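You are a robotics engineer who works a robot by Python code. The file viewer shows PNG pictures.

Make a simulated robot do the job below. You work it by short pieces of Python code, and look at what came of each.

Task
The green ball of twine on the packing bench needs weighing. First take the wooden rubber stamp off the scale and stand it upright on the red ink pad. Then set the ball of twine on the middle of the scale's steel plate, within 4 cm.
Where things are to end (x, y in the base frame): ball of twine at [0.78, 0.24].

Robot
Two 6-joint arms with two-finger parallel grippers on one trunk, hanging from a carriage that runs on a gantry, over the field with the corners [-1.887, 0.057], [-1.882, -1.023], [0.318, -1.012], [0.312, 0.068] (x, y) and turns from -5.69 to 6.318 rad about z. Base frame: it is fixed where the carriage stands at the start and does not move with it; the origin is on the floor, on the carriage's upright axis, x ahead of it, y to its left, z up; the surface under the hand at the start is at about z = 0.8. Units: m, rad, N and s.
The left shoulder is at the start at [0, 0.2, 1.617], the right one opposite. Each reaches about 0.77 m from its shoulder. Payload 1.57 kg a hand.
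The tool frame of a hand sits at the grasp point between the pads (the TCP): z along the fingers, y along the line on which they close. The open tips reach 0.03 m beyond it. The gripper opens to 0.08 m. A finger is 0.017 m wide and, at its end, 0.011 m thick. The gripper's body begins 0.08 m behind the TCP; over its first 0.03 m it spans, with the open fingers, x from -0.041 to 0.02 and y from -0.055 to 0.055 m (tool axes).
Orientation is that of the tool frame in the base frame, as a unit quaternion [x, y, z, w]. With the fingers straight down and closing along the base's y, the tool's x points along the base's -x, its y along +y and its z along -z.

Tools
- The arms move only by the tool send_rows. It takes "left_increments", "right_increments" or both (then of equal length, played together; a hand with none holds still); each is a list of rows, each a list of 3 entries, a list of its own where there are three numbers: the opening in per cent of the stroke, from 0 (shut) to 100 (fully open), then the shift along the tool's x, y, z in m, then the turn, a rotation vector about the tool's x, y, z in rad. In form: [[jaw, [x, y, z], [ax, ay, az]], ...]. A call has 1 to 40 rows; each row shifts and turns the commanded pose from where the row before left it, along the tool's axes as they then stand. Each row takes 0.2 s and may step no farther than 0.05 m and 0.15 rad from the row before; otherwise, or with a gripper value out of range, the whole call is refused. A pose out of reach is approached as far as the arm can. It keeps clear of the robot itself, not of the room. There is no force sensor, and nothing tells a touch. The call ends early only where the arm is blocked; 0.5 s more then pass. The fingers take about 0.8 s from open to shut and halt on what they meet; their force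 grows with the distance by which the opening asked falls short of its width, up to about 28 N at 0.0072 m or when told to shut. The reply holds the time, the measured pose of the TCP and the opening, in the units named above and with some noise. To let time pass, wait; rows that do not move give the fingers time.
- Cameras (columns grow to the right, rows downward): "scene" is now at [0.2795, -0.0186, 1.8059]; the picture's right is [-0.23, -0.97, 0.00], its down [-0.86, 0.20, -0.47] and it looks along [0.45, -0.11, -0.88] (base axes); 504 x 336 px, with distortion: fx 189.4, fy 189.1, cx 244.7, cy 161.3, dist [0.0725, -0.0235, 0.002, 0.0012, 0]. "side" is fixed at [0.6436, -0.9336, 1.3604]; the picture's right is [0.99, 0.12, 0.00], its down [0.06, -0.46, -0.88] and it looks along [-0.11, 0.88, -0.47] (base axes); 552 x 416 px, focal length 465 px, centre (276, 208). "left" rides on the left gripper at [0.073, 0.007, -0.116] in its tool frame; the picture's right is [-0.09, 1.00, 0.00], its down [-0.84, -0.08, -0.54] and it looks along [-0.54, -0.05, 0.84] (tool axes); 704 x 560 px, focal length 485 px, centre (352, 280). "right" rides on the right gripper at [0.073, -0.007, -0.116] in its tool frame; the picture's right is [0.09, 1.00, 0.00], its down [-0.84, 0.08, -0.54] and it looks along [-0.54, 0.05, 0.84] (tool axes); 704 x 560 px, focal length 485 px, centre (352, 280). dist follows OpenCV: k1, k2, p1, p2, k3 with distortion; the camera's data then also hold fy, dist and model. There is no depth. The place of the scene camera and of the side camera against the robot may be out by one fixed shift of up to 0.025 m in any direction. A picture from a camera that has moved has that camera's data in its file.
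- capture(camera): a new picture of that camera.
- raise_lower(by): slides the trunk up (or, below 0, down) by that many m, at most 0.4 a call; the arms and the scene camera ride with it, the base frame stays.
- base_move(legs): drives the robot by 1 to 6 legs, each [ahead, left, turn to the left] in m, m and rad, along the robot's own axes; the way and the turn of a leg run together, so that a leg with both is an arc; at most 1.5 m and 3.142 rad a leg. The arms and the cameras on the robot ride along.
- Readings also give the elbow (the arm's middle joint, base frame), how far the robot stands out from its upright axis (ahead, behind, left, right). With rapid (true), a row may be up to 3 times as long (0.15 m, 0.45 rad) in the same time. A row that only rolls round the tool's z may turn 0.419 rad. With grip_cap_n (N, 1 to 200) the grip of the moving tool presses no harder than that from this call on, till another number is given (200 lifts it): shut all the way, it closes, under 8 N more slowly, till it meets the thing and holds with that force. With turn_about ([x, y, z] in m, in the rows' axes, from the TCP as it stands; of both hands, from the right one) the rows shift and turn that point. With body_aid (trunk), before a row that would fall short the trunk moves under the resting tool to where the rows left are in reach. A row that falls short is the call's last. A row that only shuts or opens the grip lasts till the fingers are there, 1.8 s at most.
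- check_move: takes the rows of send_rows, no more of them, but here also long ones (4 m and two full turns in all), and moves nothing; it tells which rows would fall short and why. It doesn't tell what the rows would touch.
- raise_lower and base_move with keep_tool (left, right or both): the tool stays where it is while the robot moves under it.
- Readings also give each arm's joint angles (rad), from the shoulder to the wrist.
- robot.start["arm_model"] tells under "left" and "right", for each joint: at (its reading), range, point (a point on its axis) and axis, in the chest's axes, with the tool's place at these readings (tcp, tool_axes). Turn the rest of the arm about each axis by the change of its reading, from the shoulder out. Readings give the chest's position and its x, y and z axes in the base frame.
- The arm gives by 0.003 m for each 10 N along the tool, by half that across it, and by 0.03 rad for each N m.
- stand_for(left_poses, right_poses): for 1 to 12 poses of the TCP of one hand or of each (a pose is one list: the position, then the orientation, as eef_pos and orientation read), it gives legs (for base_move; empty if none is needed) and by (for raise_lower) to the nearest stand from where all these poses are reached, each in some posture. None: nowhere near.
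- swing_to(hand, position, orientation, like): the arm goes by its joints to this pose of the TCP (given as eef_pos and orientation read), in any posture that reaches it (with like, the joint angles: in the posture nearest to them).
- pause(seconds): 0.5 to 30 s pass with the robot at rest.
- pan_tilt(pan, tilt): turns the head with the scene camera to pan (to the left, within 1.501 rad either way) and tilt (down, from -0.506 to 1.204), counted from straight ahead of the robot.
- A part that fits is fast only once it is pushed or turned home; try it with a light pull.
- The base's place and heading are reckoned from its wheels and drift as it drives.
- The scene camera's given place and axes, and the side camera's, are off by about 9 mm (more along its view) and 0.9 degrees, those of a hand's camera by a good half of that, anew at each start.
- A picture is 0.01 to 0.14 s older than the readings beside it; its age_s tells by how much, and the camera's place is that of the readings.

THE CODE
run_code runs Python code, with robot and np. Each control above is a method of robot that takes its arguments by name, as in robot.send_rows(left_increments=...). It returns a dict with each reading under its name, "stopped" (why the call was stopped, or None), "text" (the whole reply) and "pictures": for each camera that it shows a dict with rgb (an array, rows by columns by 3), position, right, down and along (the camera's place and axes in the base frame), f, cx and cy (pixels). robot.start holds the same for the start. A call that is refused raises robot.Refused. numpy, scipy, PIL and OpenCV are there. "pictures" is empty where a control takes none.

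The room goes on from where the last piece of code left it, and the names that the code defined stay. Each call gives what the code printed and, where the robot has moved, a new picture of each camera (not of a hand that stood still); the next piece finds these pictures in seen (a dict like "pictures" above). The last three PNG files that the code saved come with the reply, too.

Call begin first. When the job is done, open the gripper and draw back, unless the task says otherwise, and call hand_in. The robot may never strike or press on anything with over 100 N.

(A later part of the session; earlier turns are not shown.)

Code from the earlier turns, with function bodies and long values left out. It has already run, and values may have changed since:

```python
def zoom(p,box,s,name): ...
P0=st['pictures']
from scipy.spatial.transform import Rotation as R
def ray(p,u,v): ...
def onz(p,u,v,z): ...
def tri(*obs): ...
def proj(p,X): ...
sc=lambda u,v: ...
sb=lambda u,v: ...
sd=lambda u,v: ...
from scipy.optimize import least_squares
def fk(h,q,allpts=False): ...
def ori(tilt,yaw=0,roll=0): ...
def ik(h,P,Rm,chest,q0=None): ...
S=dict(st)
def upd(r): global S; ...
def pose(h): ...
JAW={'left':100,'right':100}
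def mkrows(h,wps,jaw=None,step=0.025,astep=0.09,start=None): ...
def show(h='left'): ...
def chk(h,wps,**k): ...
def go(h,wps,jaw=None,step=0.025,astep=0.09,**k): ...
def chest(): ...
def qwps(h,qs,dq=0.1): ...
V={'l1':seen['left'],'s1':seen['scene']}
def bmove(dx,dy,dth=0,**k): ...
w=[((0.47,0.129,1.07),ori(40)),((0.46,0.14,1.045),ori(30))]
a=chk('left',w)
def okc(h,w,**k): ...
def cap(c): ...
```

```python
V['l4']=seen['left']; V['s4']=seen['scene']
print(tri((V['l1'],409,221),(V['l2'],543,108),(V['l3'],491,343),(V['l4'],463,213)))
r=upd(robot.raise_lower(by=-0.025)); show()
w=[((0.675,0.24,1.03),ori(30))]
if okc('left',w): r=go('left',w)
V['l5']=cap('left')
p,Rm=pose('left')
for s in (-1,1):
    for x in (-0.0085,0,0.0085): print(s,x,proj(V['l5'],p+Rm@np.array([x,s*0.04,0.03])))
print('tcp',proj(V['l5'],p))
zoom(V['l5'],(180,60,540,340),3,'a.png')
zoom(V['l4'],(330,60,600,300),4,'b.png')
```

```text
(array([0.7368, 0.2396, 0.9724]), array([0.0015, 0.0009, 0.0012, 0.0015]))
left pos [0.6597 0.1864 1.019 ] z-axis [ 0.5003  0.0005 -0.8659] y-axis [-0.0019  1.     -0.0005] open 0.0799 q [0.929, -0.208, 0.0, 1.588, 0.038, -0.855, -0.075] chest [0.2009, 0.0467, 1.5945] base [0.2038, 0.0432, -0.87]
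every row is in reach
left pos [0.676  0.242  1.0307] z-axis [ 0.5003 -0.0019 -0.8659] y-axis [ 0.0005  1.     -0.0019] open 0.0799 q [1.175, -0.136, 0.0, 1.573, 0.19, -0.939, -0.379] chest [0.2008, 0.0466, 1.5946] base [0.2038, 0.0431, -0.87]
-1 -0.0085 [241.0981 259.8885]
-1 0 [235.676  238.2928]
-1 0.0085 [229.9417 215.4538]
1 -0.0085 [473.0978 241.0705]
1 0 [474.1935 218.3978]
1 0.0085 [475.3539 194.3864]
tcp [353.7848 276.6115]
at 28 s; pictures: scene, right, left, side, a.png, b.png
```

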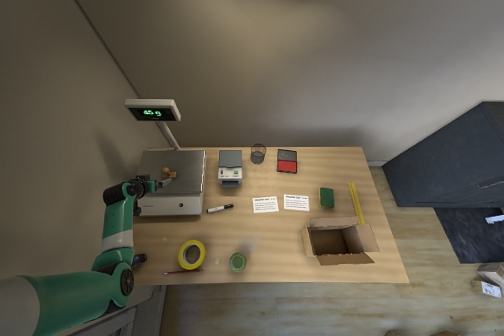

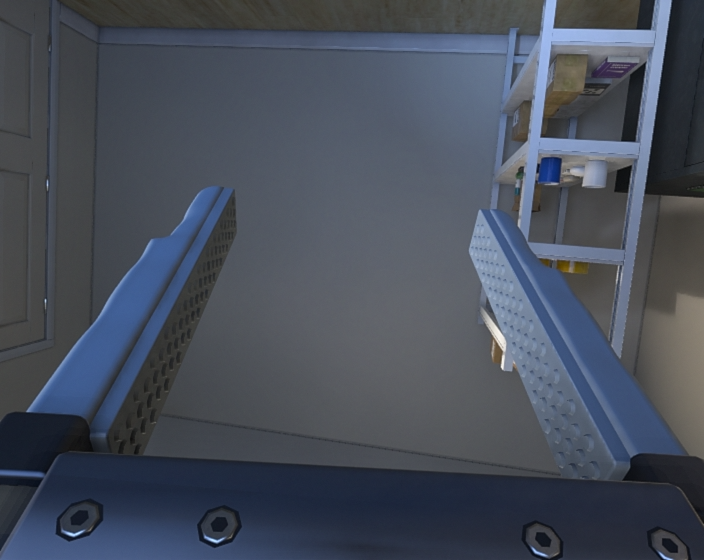

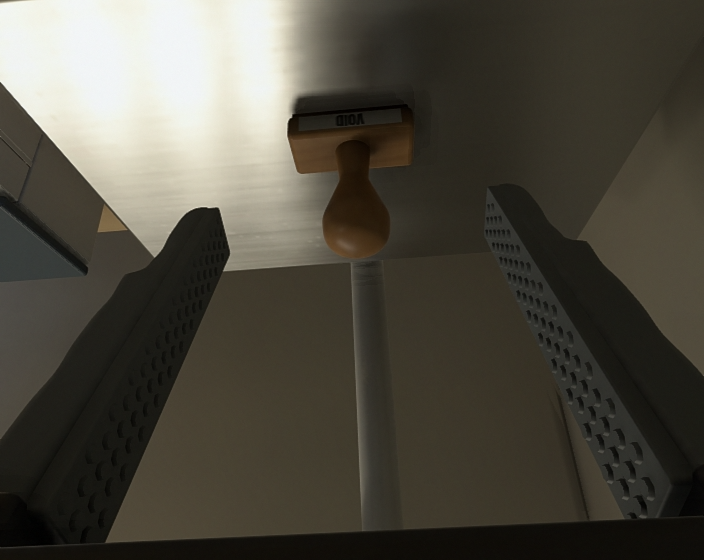

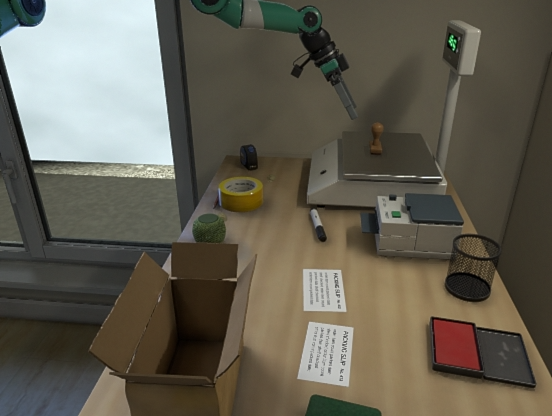

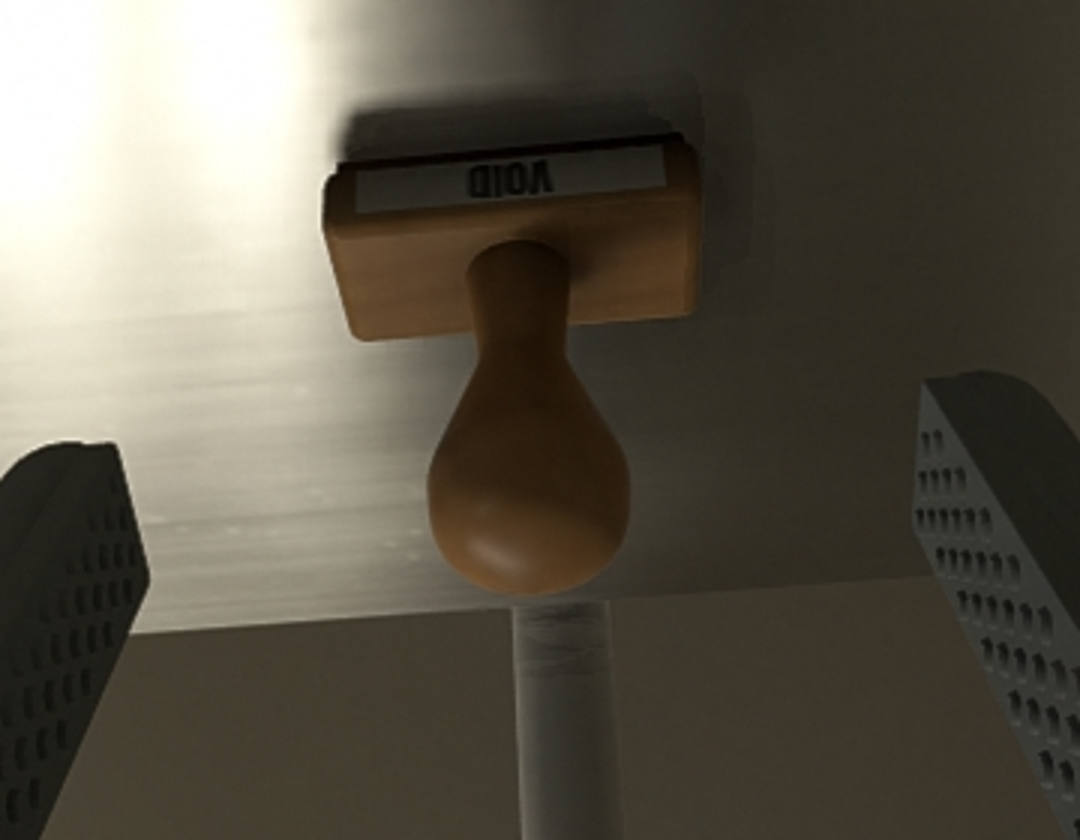

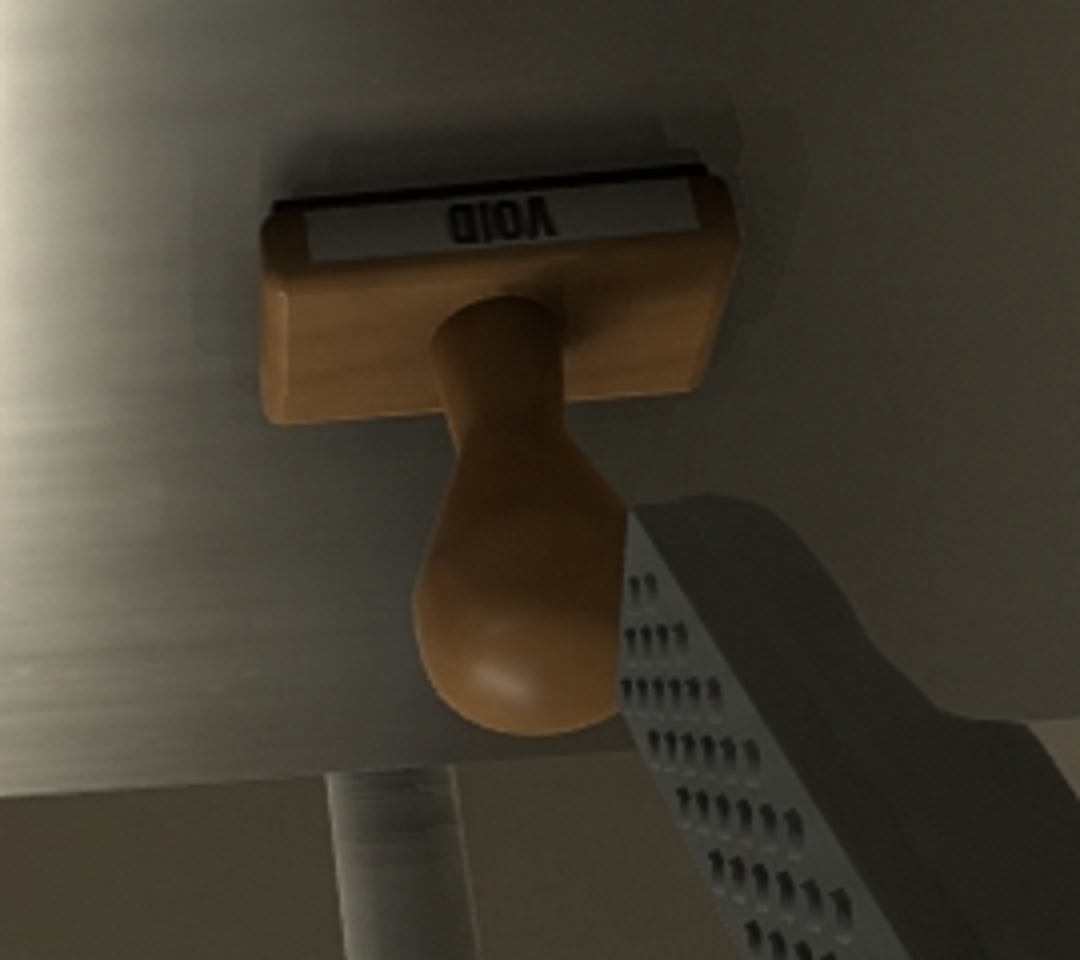

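```python
a5=lambda u,v:(V['l5'],180+u/3-.33,60+v/3-.33)
a4=lambda u,v:(V['l4'],330+u/4-.375,60+v/4-.375)
K=tri((V['l1'],409,221),(V['l2'],543,108),(V['l3'],491,343),a4(535,612),a5(529,493)); print('knob',K)
print('knob 4,5',tri(a4(535,612),a5(529,493)))
d=(K[0]-V['l5']['position'])@V['l5']['along']; print('dia',202/3*d/484.8)
print('rubber L',tri(a4(274,202),a5(338,164)),'R',tri(a4(706,164),a5(682,133)))
print('label',tri(a4(309,262),a5(357,213)),tri(a4(698,229),a5(665,185)))
print('plate far right',tri((V['l1'],273,234),(V['l2'],312,164),(V['l3'],328,343),(V['l4'],243,265)))
print('plate near right',tri((V['l1'],210,123),(V['l3'],293,245),(V['l4'],101,12)))
print('plate far left',tri((V['l2'],662,136),(V['l4'],632,236)))
print('T',tri((P0['left'],427,449),(V['l1'],320,18),(V['l3'],413,150)))
zoom(seen['side'],(300,60,420,180),8,'a.png')
```

```text
knob (array([0.7382, 0.2402, 0.9716]), array([0.0015, 0.001 , 0.0013, 0.0012, 0.0008]))
knob 4,5 (array([0.7418, 0.2408, 0.9698]), array([0.0007, 0.0007]))
dia 0.03042629133198057
rubber L (array([0.7265, 0.2134, 0.9127]), array([0.0003, 0.0003])) R (array([0.7253, 0.2692, 0.9143]), array([0.0003, 0.0003]))
label (array([0.7255, 0.2168, 0.9248]), array([0.0003, 0.0003])) (array([0.7231, 0.2653, 0.9274]), array([0.0004, 0.0004]))
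plate far right (array([0.882 , 0.0849, 0.9092]), array([0.0006, 0.0014, 0.0011, 0.0016]))
plate near right (array([0.6644, 0.0837, 0.9036]), array([0.0007, 0.0012, 0.0012]))
plate far left (array([0.9111, 0.4176, 0.894 ]), array([0.0013, 0.0013]))
T (array([0.5977, 0.1795, 0.88  ]), array([0.0046, 0.0032, 0.0022]))
at 28 s; pictures: a.png
```

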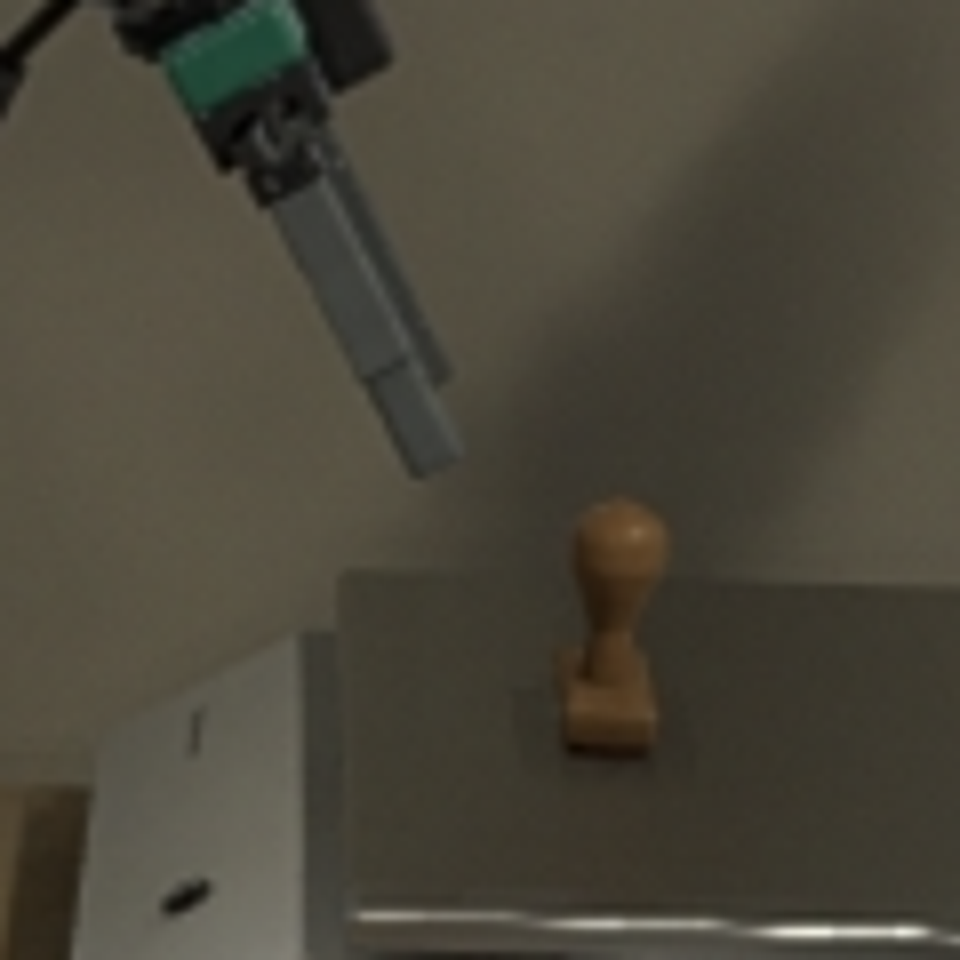

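```python
def ony(p,u,v,y):
    o,d=ray(p,u,v); return o+d*(y-o[1])/d[1]
p,Rm=pose('left'); sp=seen['side']
tip=p+Rm@np.array([0,-0.05,0.03])
off=proj(sp,tip)-np.array([300+440/8-.44,60+467/8-.44]); print('off',off)
print('knob side',ony(sp,*(np.array([300+621/8-.44,60+545/8-.44])+off),0.2405))
Kn=np.array([0.744,0.2405,0.971])
w=[(Kn-0.045*ori(30)[:,2],ori(30))]
if okc('left',w+[(Kn,ori(30))]): r=go('left',w,step=0.012)
V['l6']=cap('left'); zoom(V['l6'],(180,60,540,340),3,'a.png')
sp=cap('side'); zoom(sp,(300,60,420,180),8,'b.png')
```

```text
off [-4.2111  7.6293]
knob side [0.7527 0.2405 0.9656]
every row is in reach
left pos [0.7218 0.2384 1.0098] z-axis [ 0.5003  0.     -0.8659] y-axis [0. 1. 0.] open 0.0799 q [1.114, 0.031, 0.0, 1.299, 0.166, -0.824, -0.325] chest [0.2009, 0.0466, 1.5946] base [0.2038, 0.0432, -0.87]
at 30 s; pictures: scene, left, side, a.png, b.png
```

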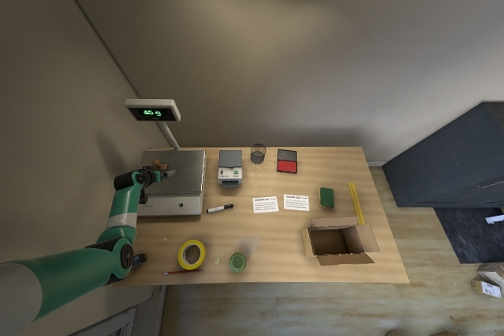

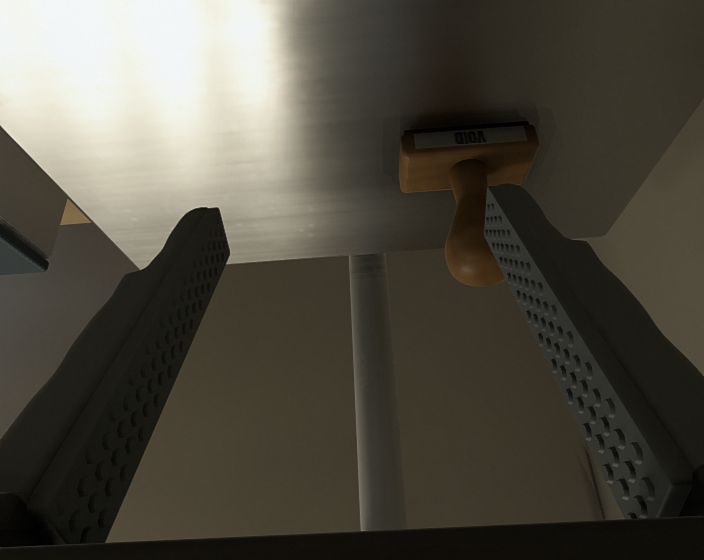

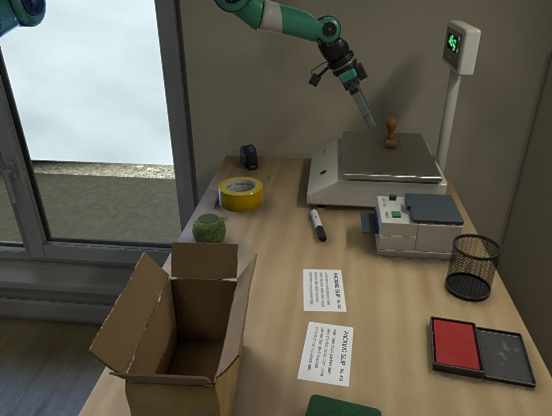

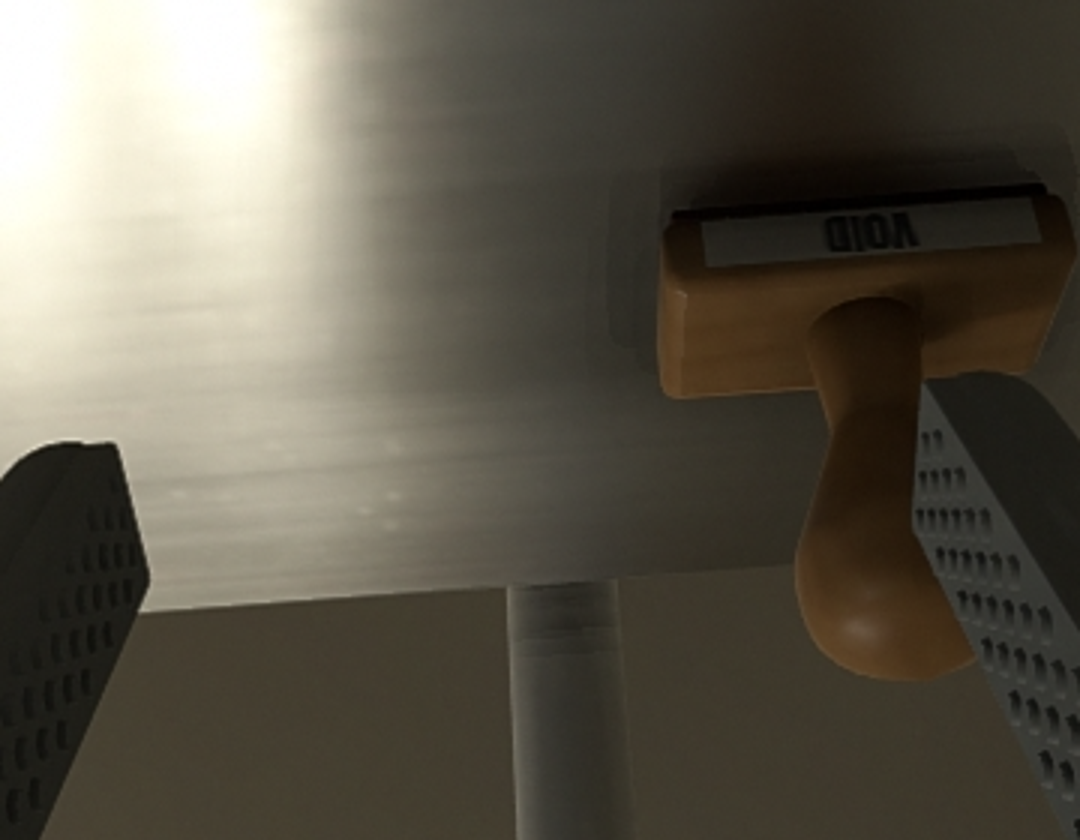

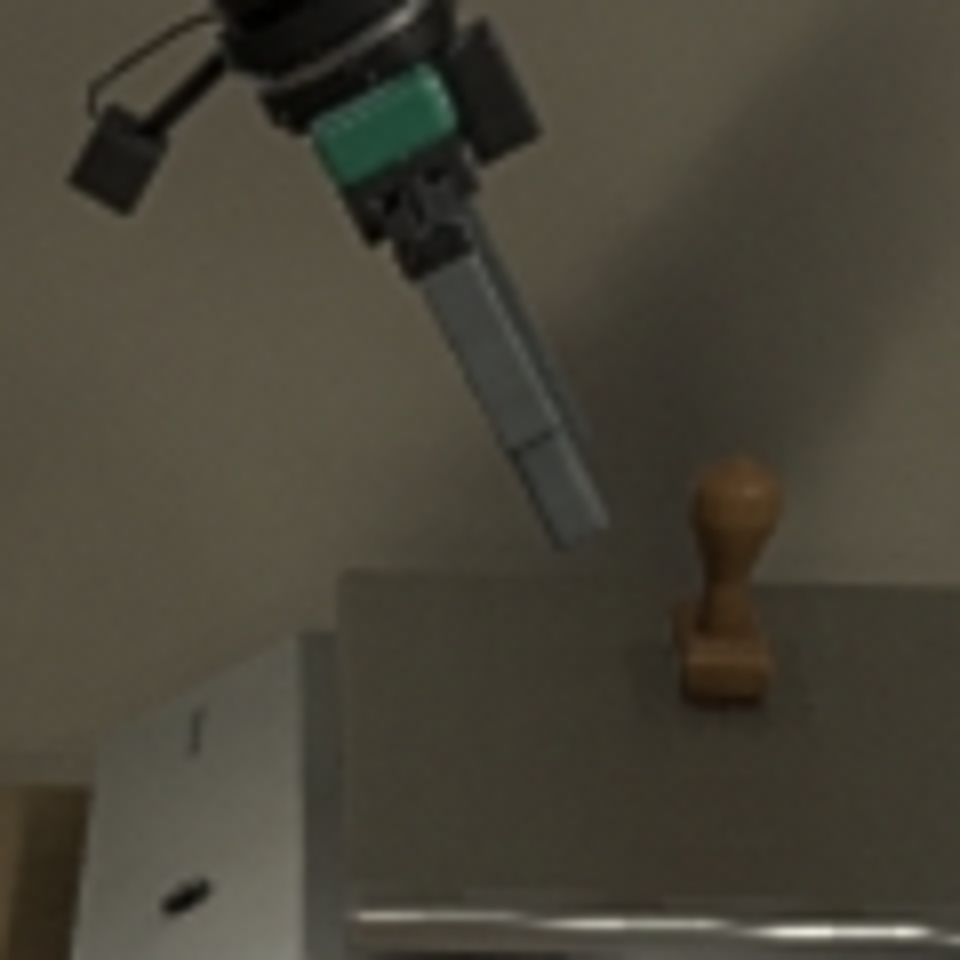

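```python
a6=lambda u,v:(V['l6'],180+u/3-.33,60+v/3-.33)
print('rubber',onz(*a6(673,212),0.9127),onz(*a6(1046,185),0.9143))
print('knob',onz(*a6(905,572),0.970))
r=upd(robot.pause(seconds=2))
p=cap('left'); print('diff',np.abs(p['rgb'][110:300,390:550].astype(float)-V['l6']['rgb'][110:300,390:550]).mean())
zoom(p,(180,60,540,340),3,'a.png')
```

```text
rubber [0.7658 0.2653 0.9127] [0.7656 0.321  0.9143]
knob [0.7813 0.2933 0.97  ]
diff 4.098640350877193
at 32 s; pictures: scene, side, a.png
```

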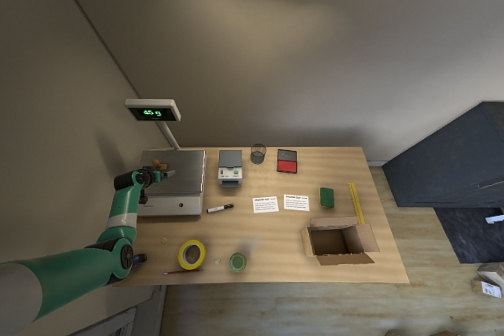

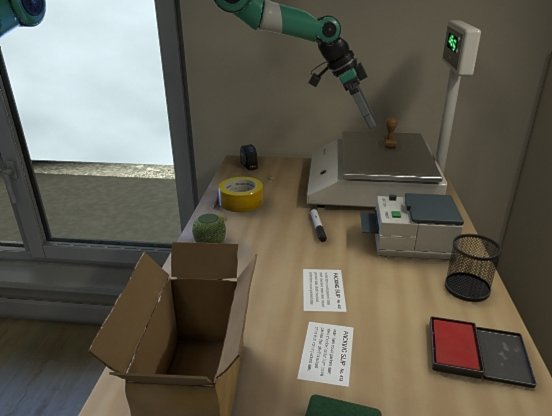

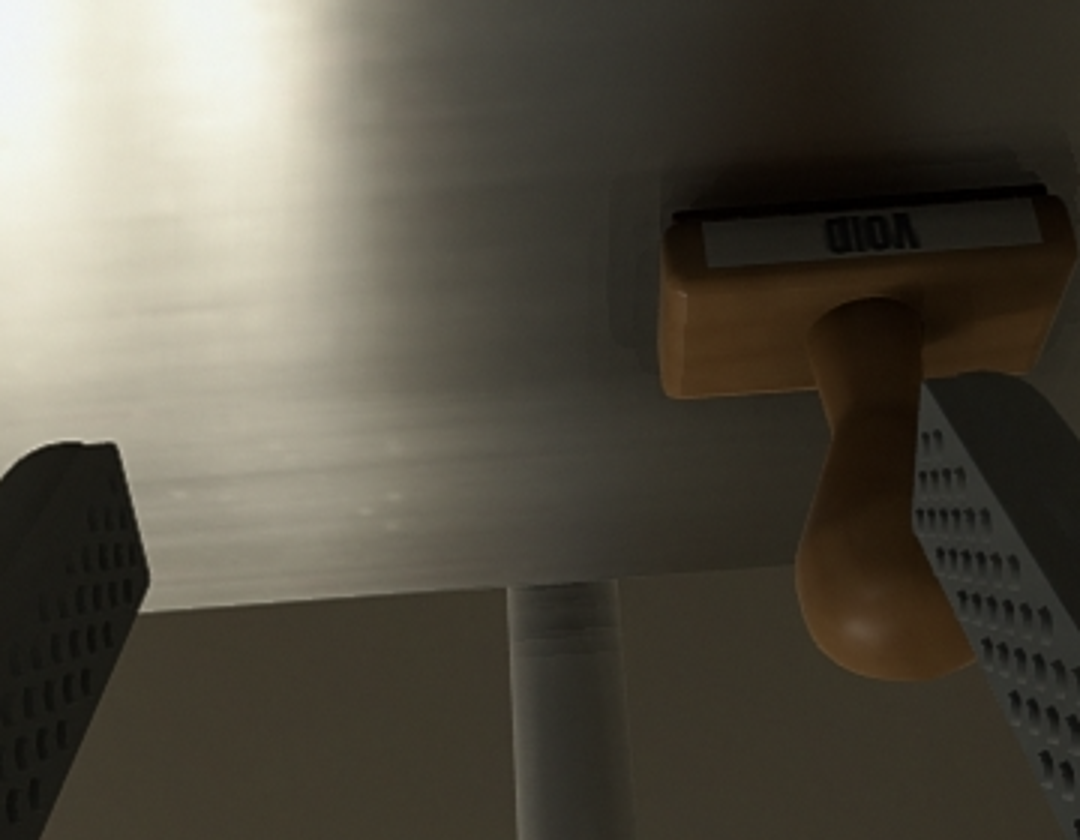

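```python
w=[((0.705,0.245,1.025),ori(30)),((0.705,0.293,1.025),ori(30))]
if okc('left',w):
    r=go('left',w,step=0.015)
    r=bmove(0.04,0.0)
V['l7']=cap('left'); zoom(V['l7'],(180,60,540,340),3,'a.png')
sp=cap('side'); zoom(sp,(320,60,440,180),8,'b.png')
```

```text
every row is in reach
left pos [0.7042 0.2954 1.0271] z-axis [ 0.5019 -0.0019 -0.8649] y-axis [ 0.0005  1.     -0.0019] open 0.0799 q [1.333, 0.024, 0.0, 1.375, 0.283, -0.941, -0.578] chest [0.2009, 0.0467, 1.5946] base [0.2038, 0.0432, -0.87]
left pos [0.7425 0.2936 1.0244] z-axis [ 0.5003  0.0005 -0.8659] y-axis [-0.0019  1.     -0.0005] open 0.0799 q [1.332, 0.024, 0.0, 1.377, 0.279, -0.939, -0.574] chest [0.2393, 0.0464, 1.5944] base [0.2374, 0.0474, -0.867]
at 34 s; pictures: scene, right, left, side, a.png, b.png
```

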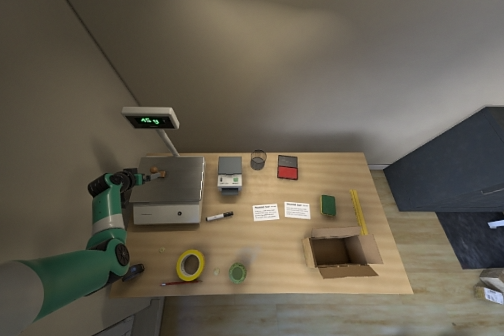

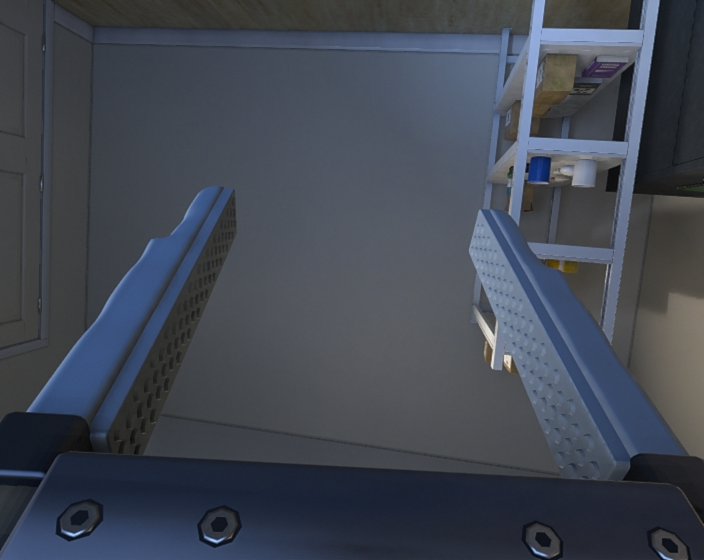

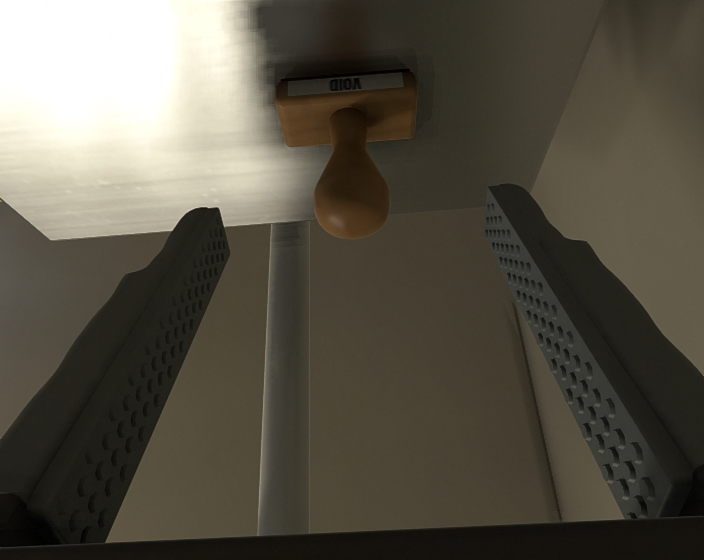

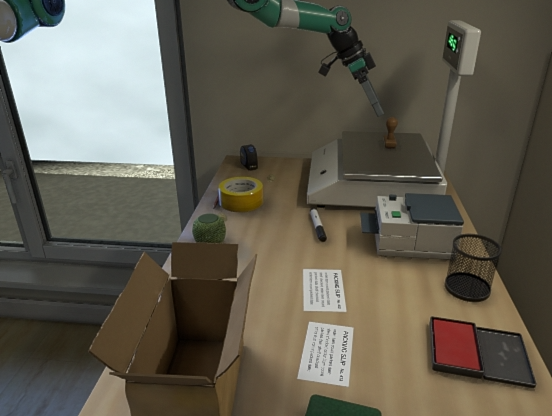

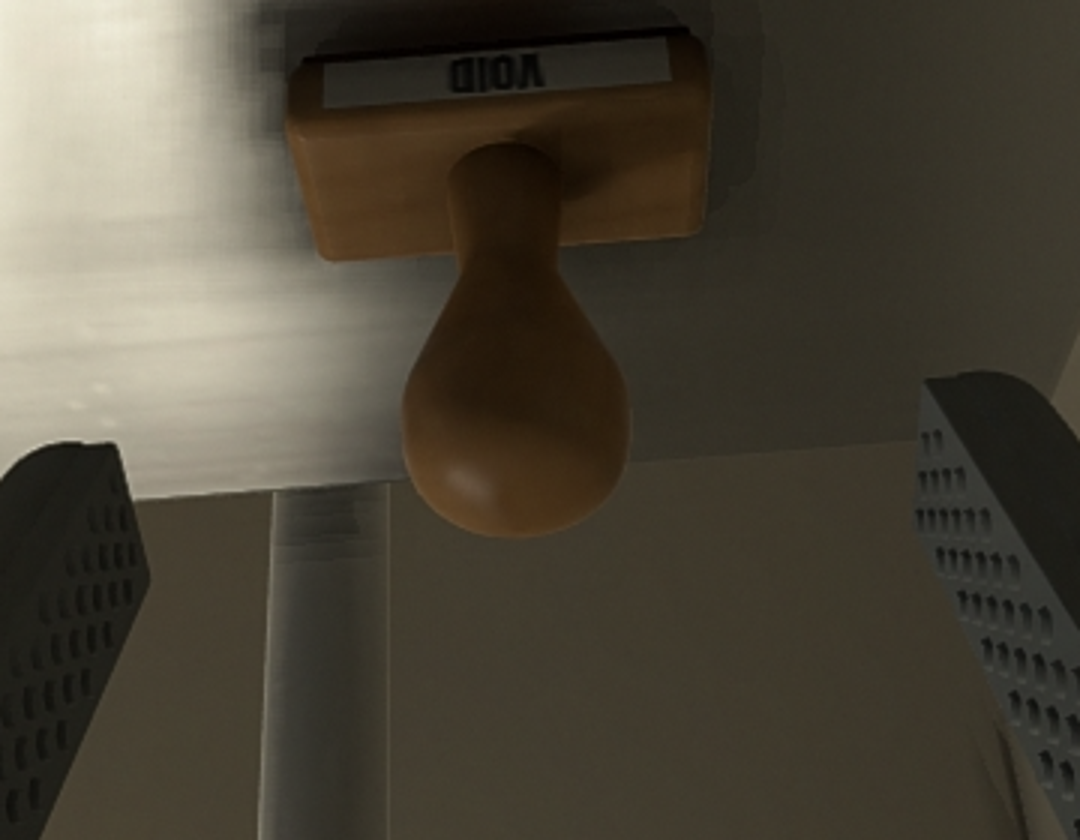

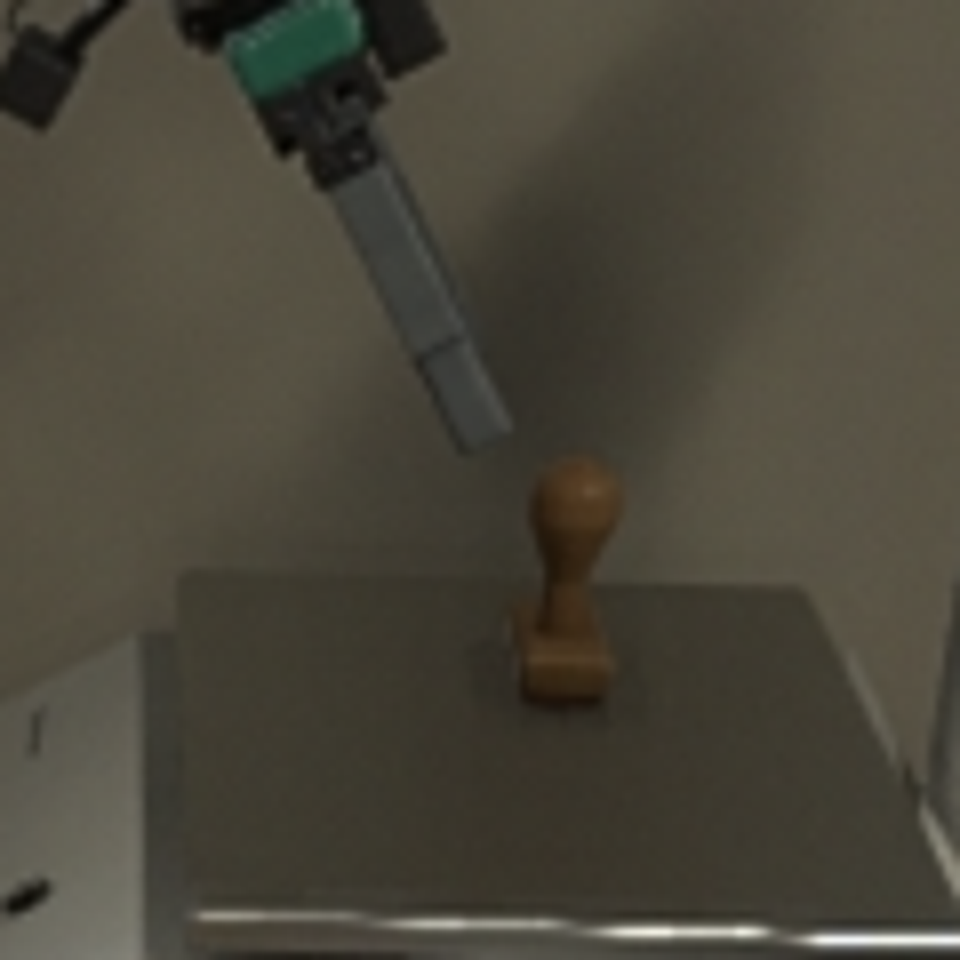

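```python
a7=lambda u,v:(V['l7'],180+u/3-.33,60+v/3-.33)
def corr(p,x):
    C=np.array([p['right'],p['down'],p['along']]).T
    C2=C@R.from_rotvec(x[3:6]).as_matrix()
    q=dict(p); q['position']=np.array(p['position'])+C@x[:3]; q['right'],q['down'],q['along']=C2.T; return q
tracks=[[(V['l1'],409,221),(V['l2'],543,108),(V['l3'],491,343),a4(535,612),a5(529,493)],
 [a4(274,202),a5(338,164)],[a4(706,164),a5(682,133)],
 [(V['l1'],273,234),(V['l2'],312,164),(V['l3'],328,343),(V['l4'],243,265),(V['l7'],51,239)],
 [(V['l1'],210,123),(V['l3'],293,245),(V['l4'],101,12)],
 [(P0['left'],427,449),(V['l1'],320,18),(V['l3'],413,150)],
 [a6(673,212),a7(304,60)],[a6(1046,185),a7(688,28)],[a6(905,572),a7(517,424)],
 [(P0['left'],281,389),(V['l3'],250,90)]]
pl,Rl=pose('left')
tips=[((0.008,-0.04,0.03),(218.3,207.7)),((-0.008,-0.04,0.03),(229.7,253)),((0.008,0.04,0.03),(487.3,186.5)),((-0.008,0.04,0.03),(484.3,235))]
def res(x):
    e=[]
    for t in tracks:
        ob=[(corr(o[0],x),o[1],o[2]) for o in t]; X=tri(*ob)[0]
        for o in ob: e+=list((proj(o[0],X)-o[1:])/2.0)
    c=corr(V['l7'],x)
    for X,uv in tips: e+=list((proj(c,pl+Rl@np.array(X))-uv)/1.5)
    return np.r_[e,x[:3]/np.array([.004,.004,.008]),x[3:]/0.008]
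s=least_squares(res,np.zeros(6),x_scale=0.005,diff_step=None); CX=s.x
print(CX,np.sqrt((res(np.zeros(6))**2).mean()),np.sqrt((s.fun**2).mean()))
cc=lambda o:(corr(o[0],CX),o[1],o[2])
for t in tracks: print(tri(*[cc(o) for o in t]))
sp=seen['side']; tip=pl+Rl@np.array([0,-0.05,0.03])
off=proj(sp,tip)-np.array([320+490/8-.44,60+441/8-.44]); print('off',off)
print('knob side',ony(sp,*(np.array([320+577/8-.44,60+502/8-.44])+off),0.293))
print('tcp px',proj(corr(V['l7'],CX),pl))
```

```text
[-0.0008  0.0001  0.0151  0.007   0.0025 -0.0051] 2.209536827353254 0.5296318844936584
(array([0.7526, 0.2399, 0.9624]), array([0.0009, 0.0003, 0.0014, 0.0007, 0.0003]))
(array([0.7383, 0.2123, 0.9049]), array([0.0001, 0.0001]))
(array([0.7369, 0.2679, 0.9064]), array([0.0001, 0.0001]))
(array([0.8952, 0.0847, 0.9001]), array([0.0011, 0.0007, 0.0008, 0.0013, 0.0008]))
(array([0.6769, 0.0827, 0.8962]), array([0.001 , 0.0004, 0.0008]))
(array([0.6273, 0.1797, 0.8525]), array([0.0008, 0.001 , 0.0012]))
(array([0.7819, 0.2641, 0.9019]), array([0.0009, 0.0009]))
(array([0.7813, 0.3209, 0.9035]), array([0.0009, 0.0009]))
(array([0.7949, 0.2923, 0.9619]), array([0.0008, 0.0008]))
(array([0.611 , 0.0583, 0.7922]), array([0.001, 0.001]))
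off [-4.7257  8.0619]
knob side [0.793  0.293  0.9633]
tcp px [353.4315 272.9966]
at 34 s; pictures: none, as the robot has not moved
```

```python
Kn=np.array([0.7935,0.2925,0.9625])
r=upd(robot.raise_lower(by=-0.02)); show()
w=[(Kn-0.045*ori(30)[:,2],ori(30)),(Kn,ori(30))]
if okc('left',w): r=go('left',w,step=0.01)
V['l8']=cap('left'); zoom(V['l8'],(180,100,540,380),3,'a.png')
sp=cap('side'); zoom(sp,(320,60,440,180),8,'b.png')
```

```text
left pos [0.7432 0.2938 1.0047] z-axis [ 0.5003  0.0005 -0.8659] y-axis [-0.0019  1.     -0.0005] open 0.0799 q [1.332, 0.026, 0.0, 1.367, 0.281, -0.932, -0.576] chest [0.2392, 0.045, 1.5777] base [0.2375, 0.0474, -0.867]
every row is in reach
left pos [0.794  0.2914 0.9638] z-axis [ 0.5019  0.0005 -0.8649] y-axis [-0.0019  1.     -0.0005] open 0.0799 q [1.255, 0.295, 0.0, 0.791, 0.332, -0.618, -0.609] chest [0.2391, 0.045, 1.5776] base [0.2375, 0.0474, -0.867]
at 38 s; pictures: scene, right, left, side, a.png, b.png
```

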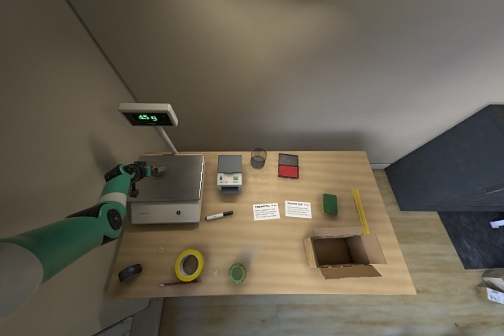

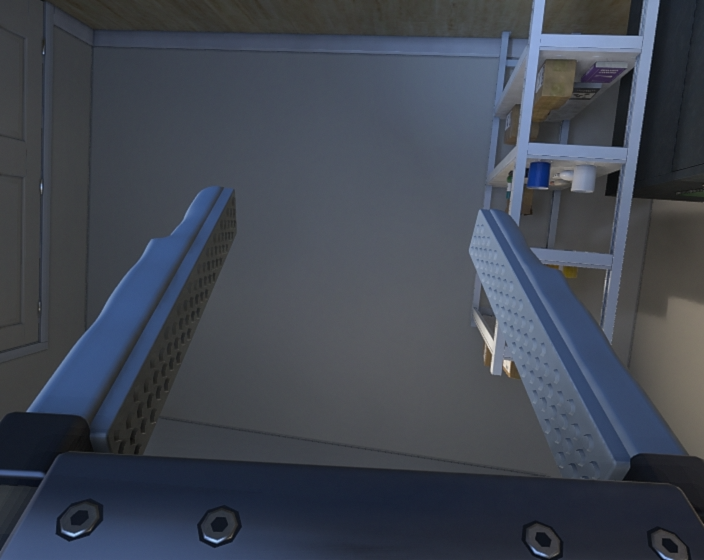

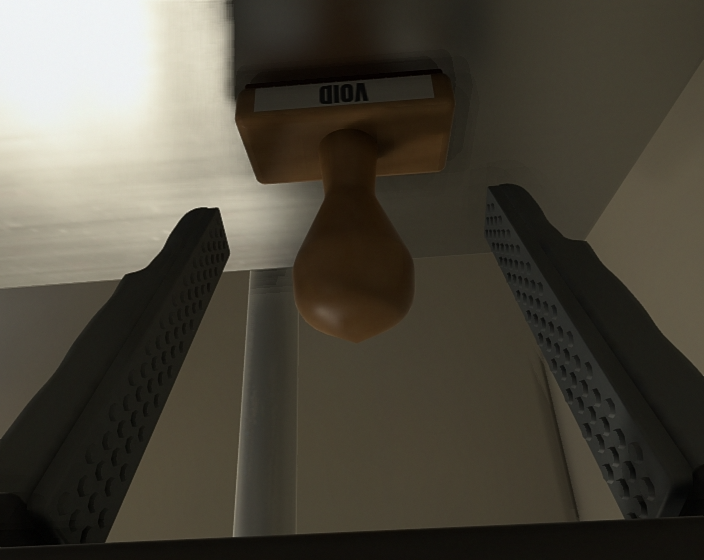

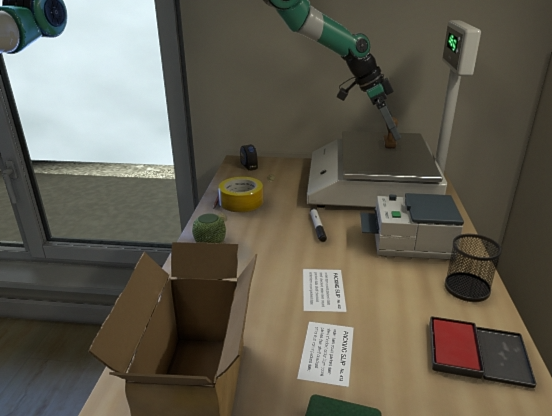

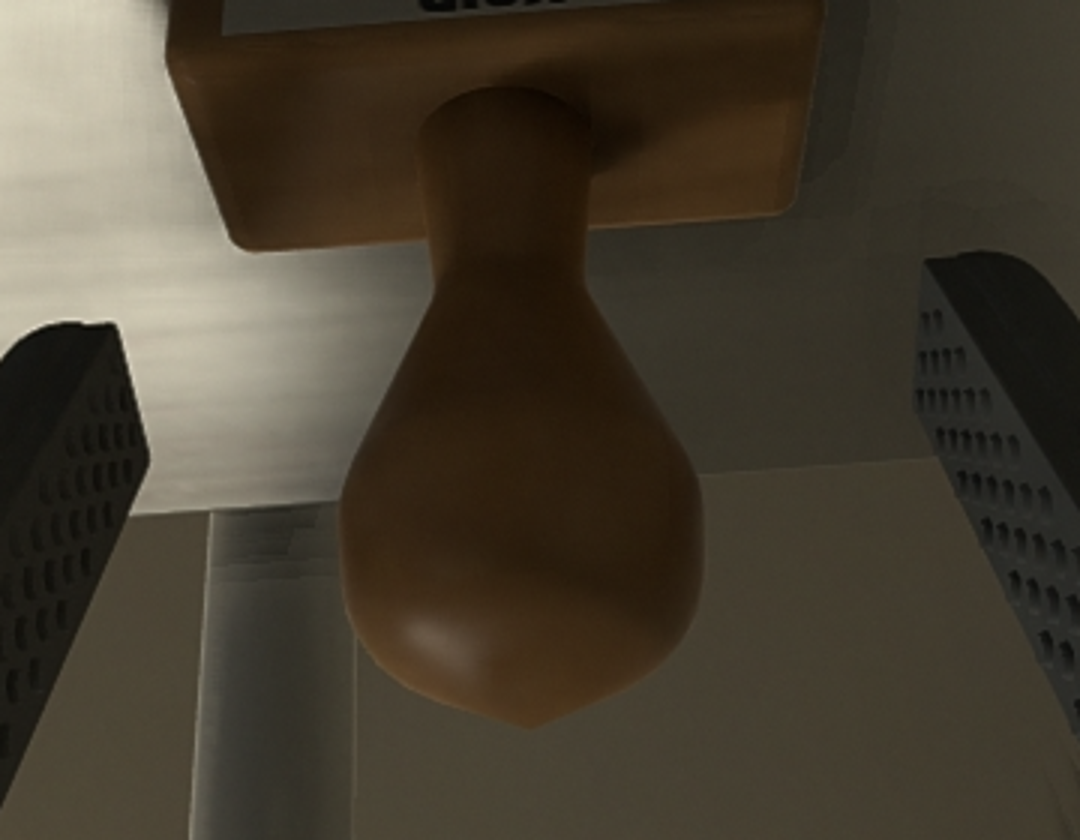

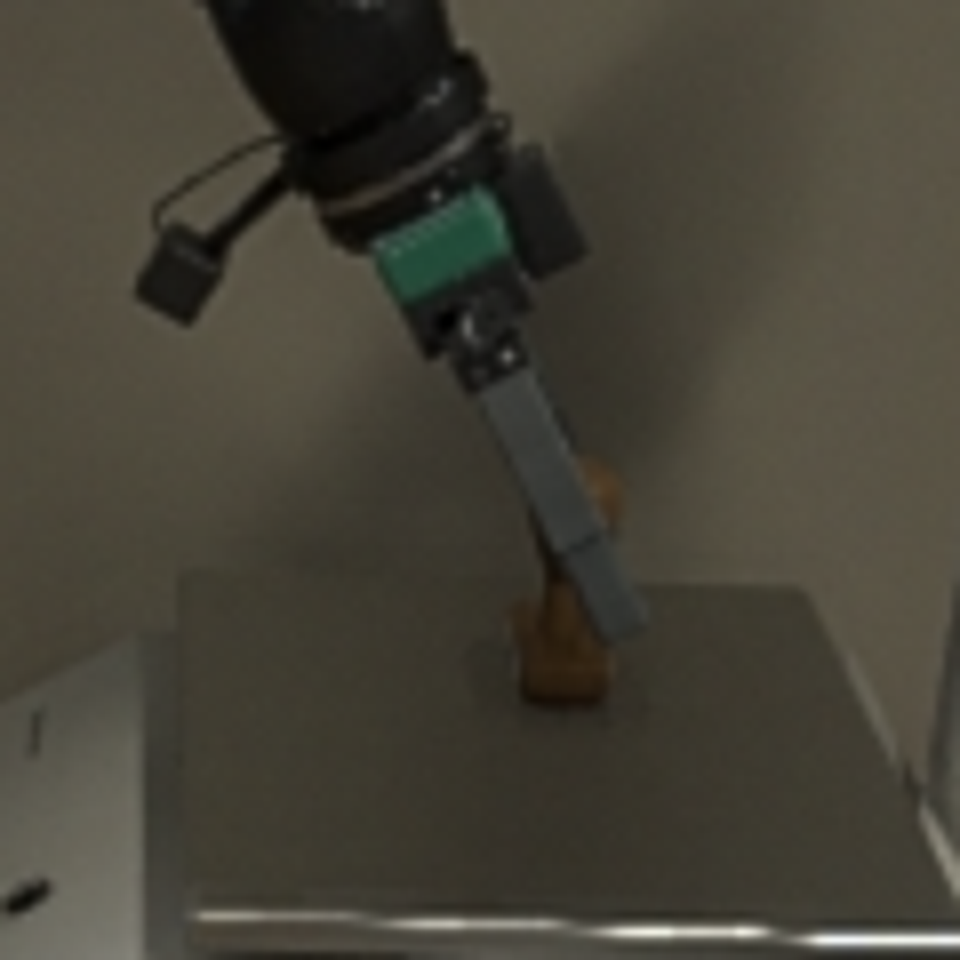

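```python
Z=[0,0,0]
r=upd(robot.send_rows(left_increments=[[55,Z,Z]]))
r=upd(robot.send_rows(left_increments=[[0,Z,Z],[0,Z,Z],[0,Z,Z]],grip_cap_n=15)); JAW['left']=0; show()
GP=pose('left')
V['l9']=cap('left'); 
sp=cap('side'); zoom(sp,(320,60,440,180),8,'b.png')
```

```text
left pos [0.7941 0.2915 0.9639] z-axis [ 0.5019  0.0005 -0.8649] y-axis [-0.0019  1.     -0.0005] open 0.0304 q [1.255, 0.295, 0.0, 0.791, 0.332, -0.616, -0.611] chest [0.2392, 0.045, 1.5776] base [0.2375, 0.0474, -0.867]
at 40 s; pictures: scene, left, side, b.png
```

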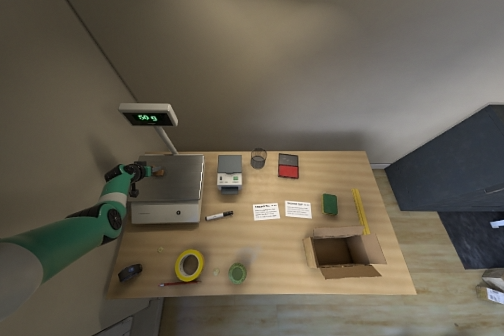

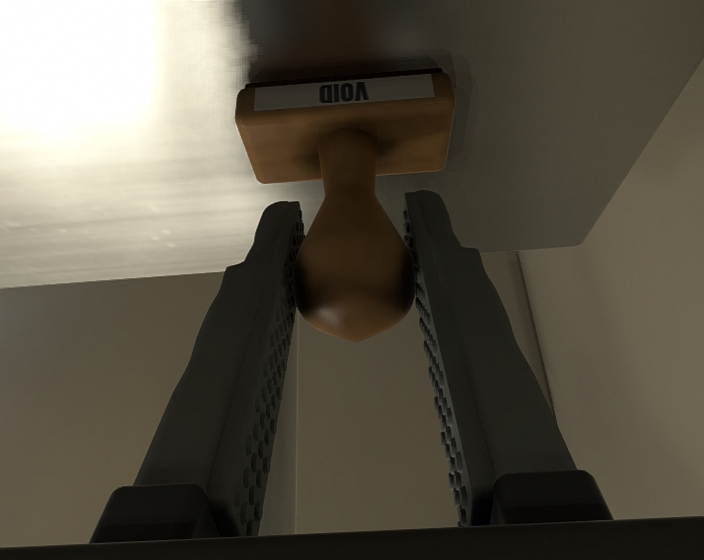

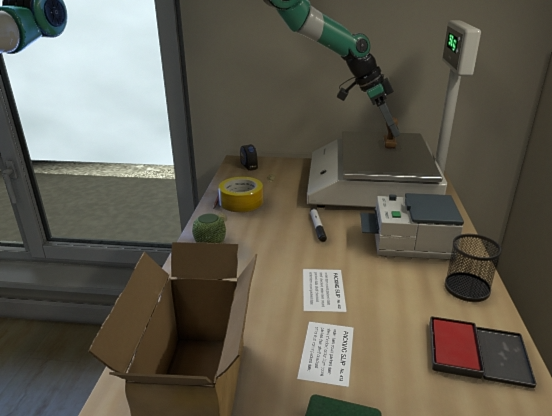

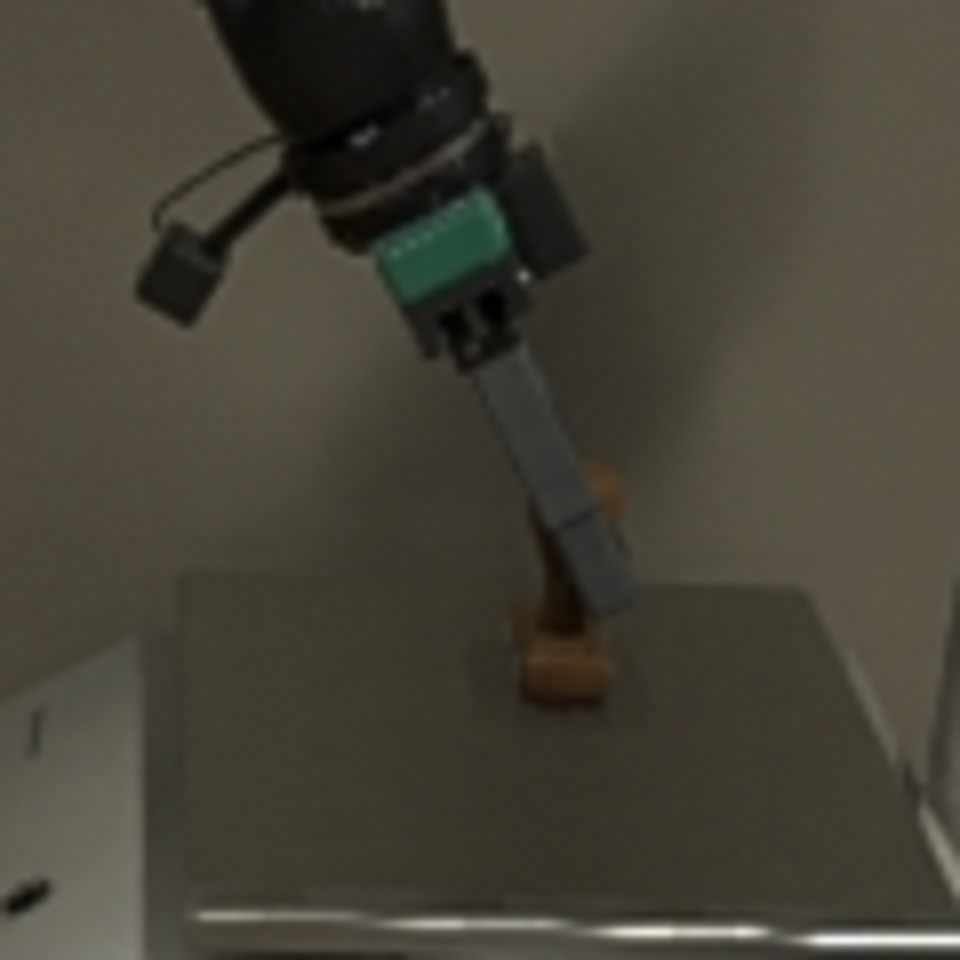

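```python
p,Rm=pose('left')
w=[(p+[0,0,0.04],None)]
if okc('left',w): r=go('left',w,step=0.008)
r=upd(robot.raise_lower(by=0.04)); show()
sp=cap('side'); zoom(sp,(320,40,480,180),6,'b.png')
```

```text
every row is in reach
left pos [0.7932 0.292  1.0036] z-axis [ 0.5003  0.     -0.8659] y-axis [0. 1. 0.] open 0.0304 q [1.255, 0.192, 0.0, 1.141, 0.251, -0.855, -0.504] chest [0.2391, 0.045, 1.5776] base [0.2375, 0.0474, -0.867]
left pos [0.7924 0.2915 1.0433] z-axis [ 0.5019  0.0005 -0.8649] y-axis [-0.0019  1.     -0.0005] open 0.0304 q [1.255, 0.187, 0.0, 1.162, 0.25, -0.871, -0.499] chest [0.2397, 0.0452, 1.613] base [0.2375, 0.0474, -0.867]
at 43 s; pictures: scene, right, left, side, b.png
```

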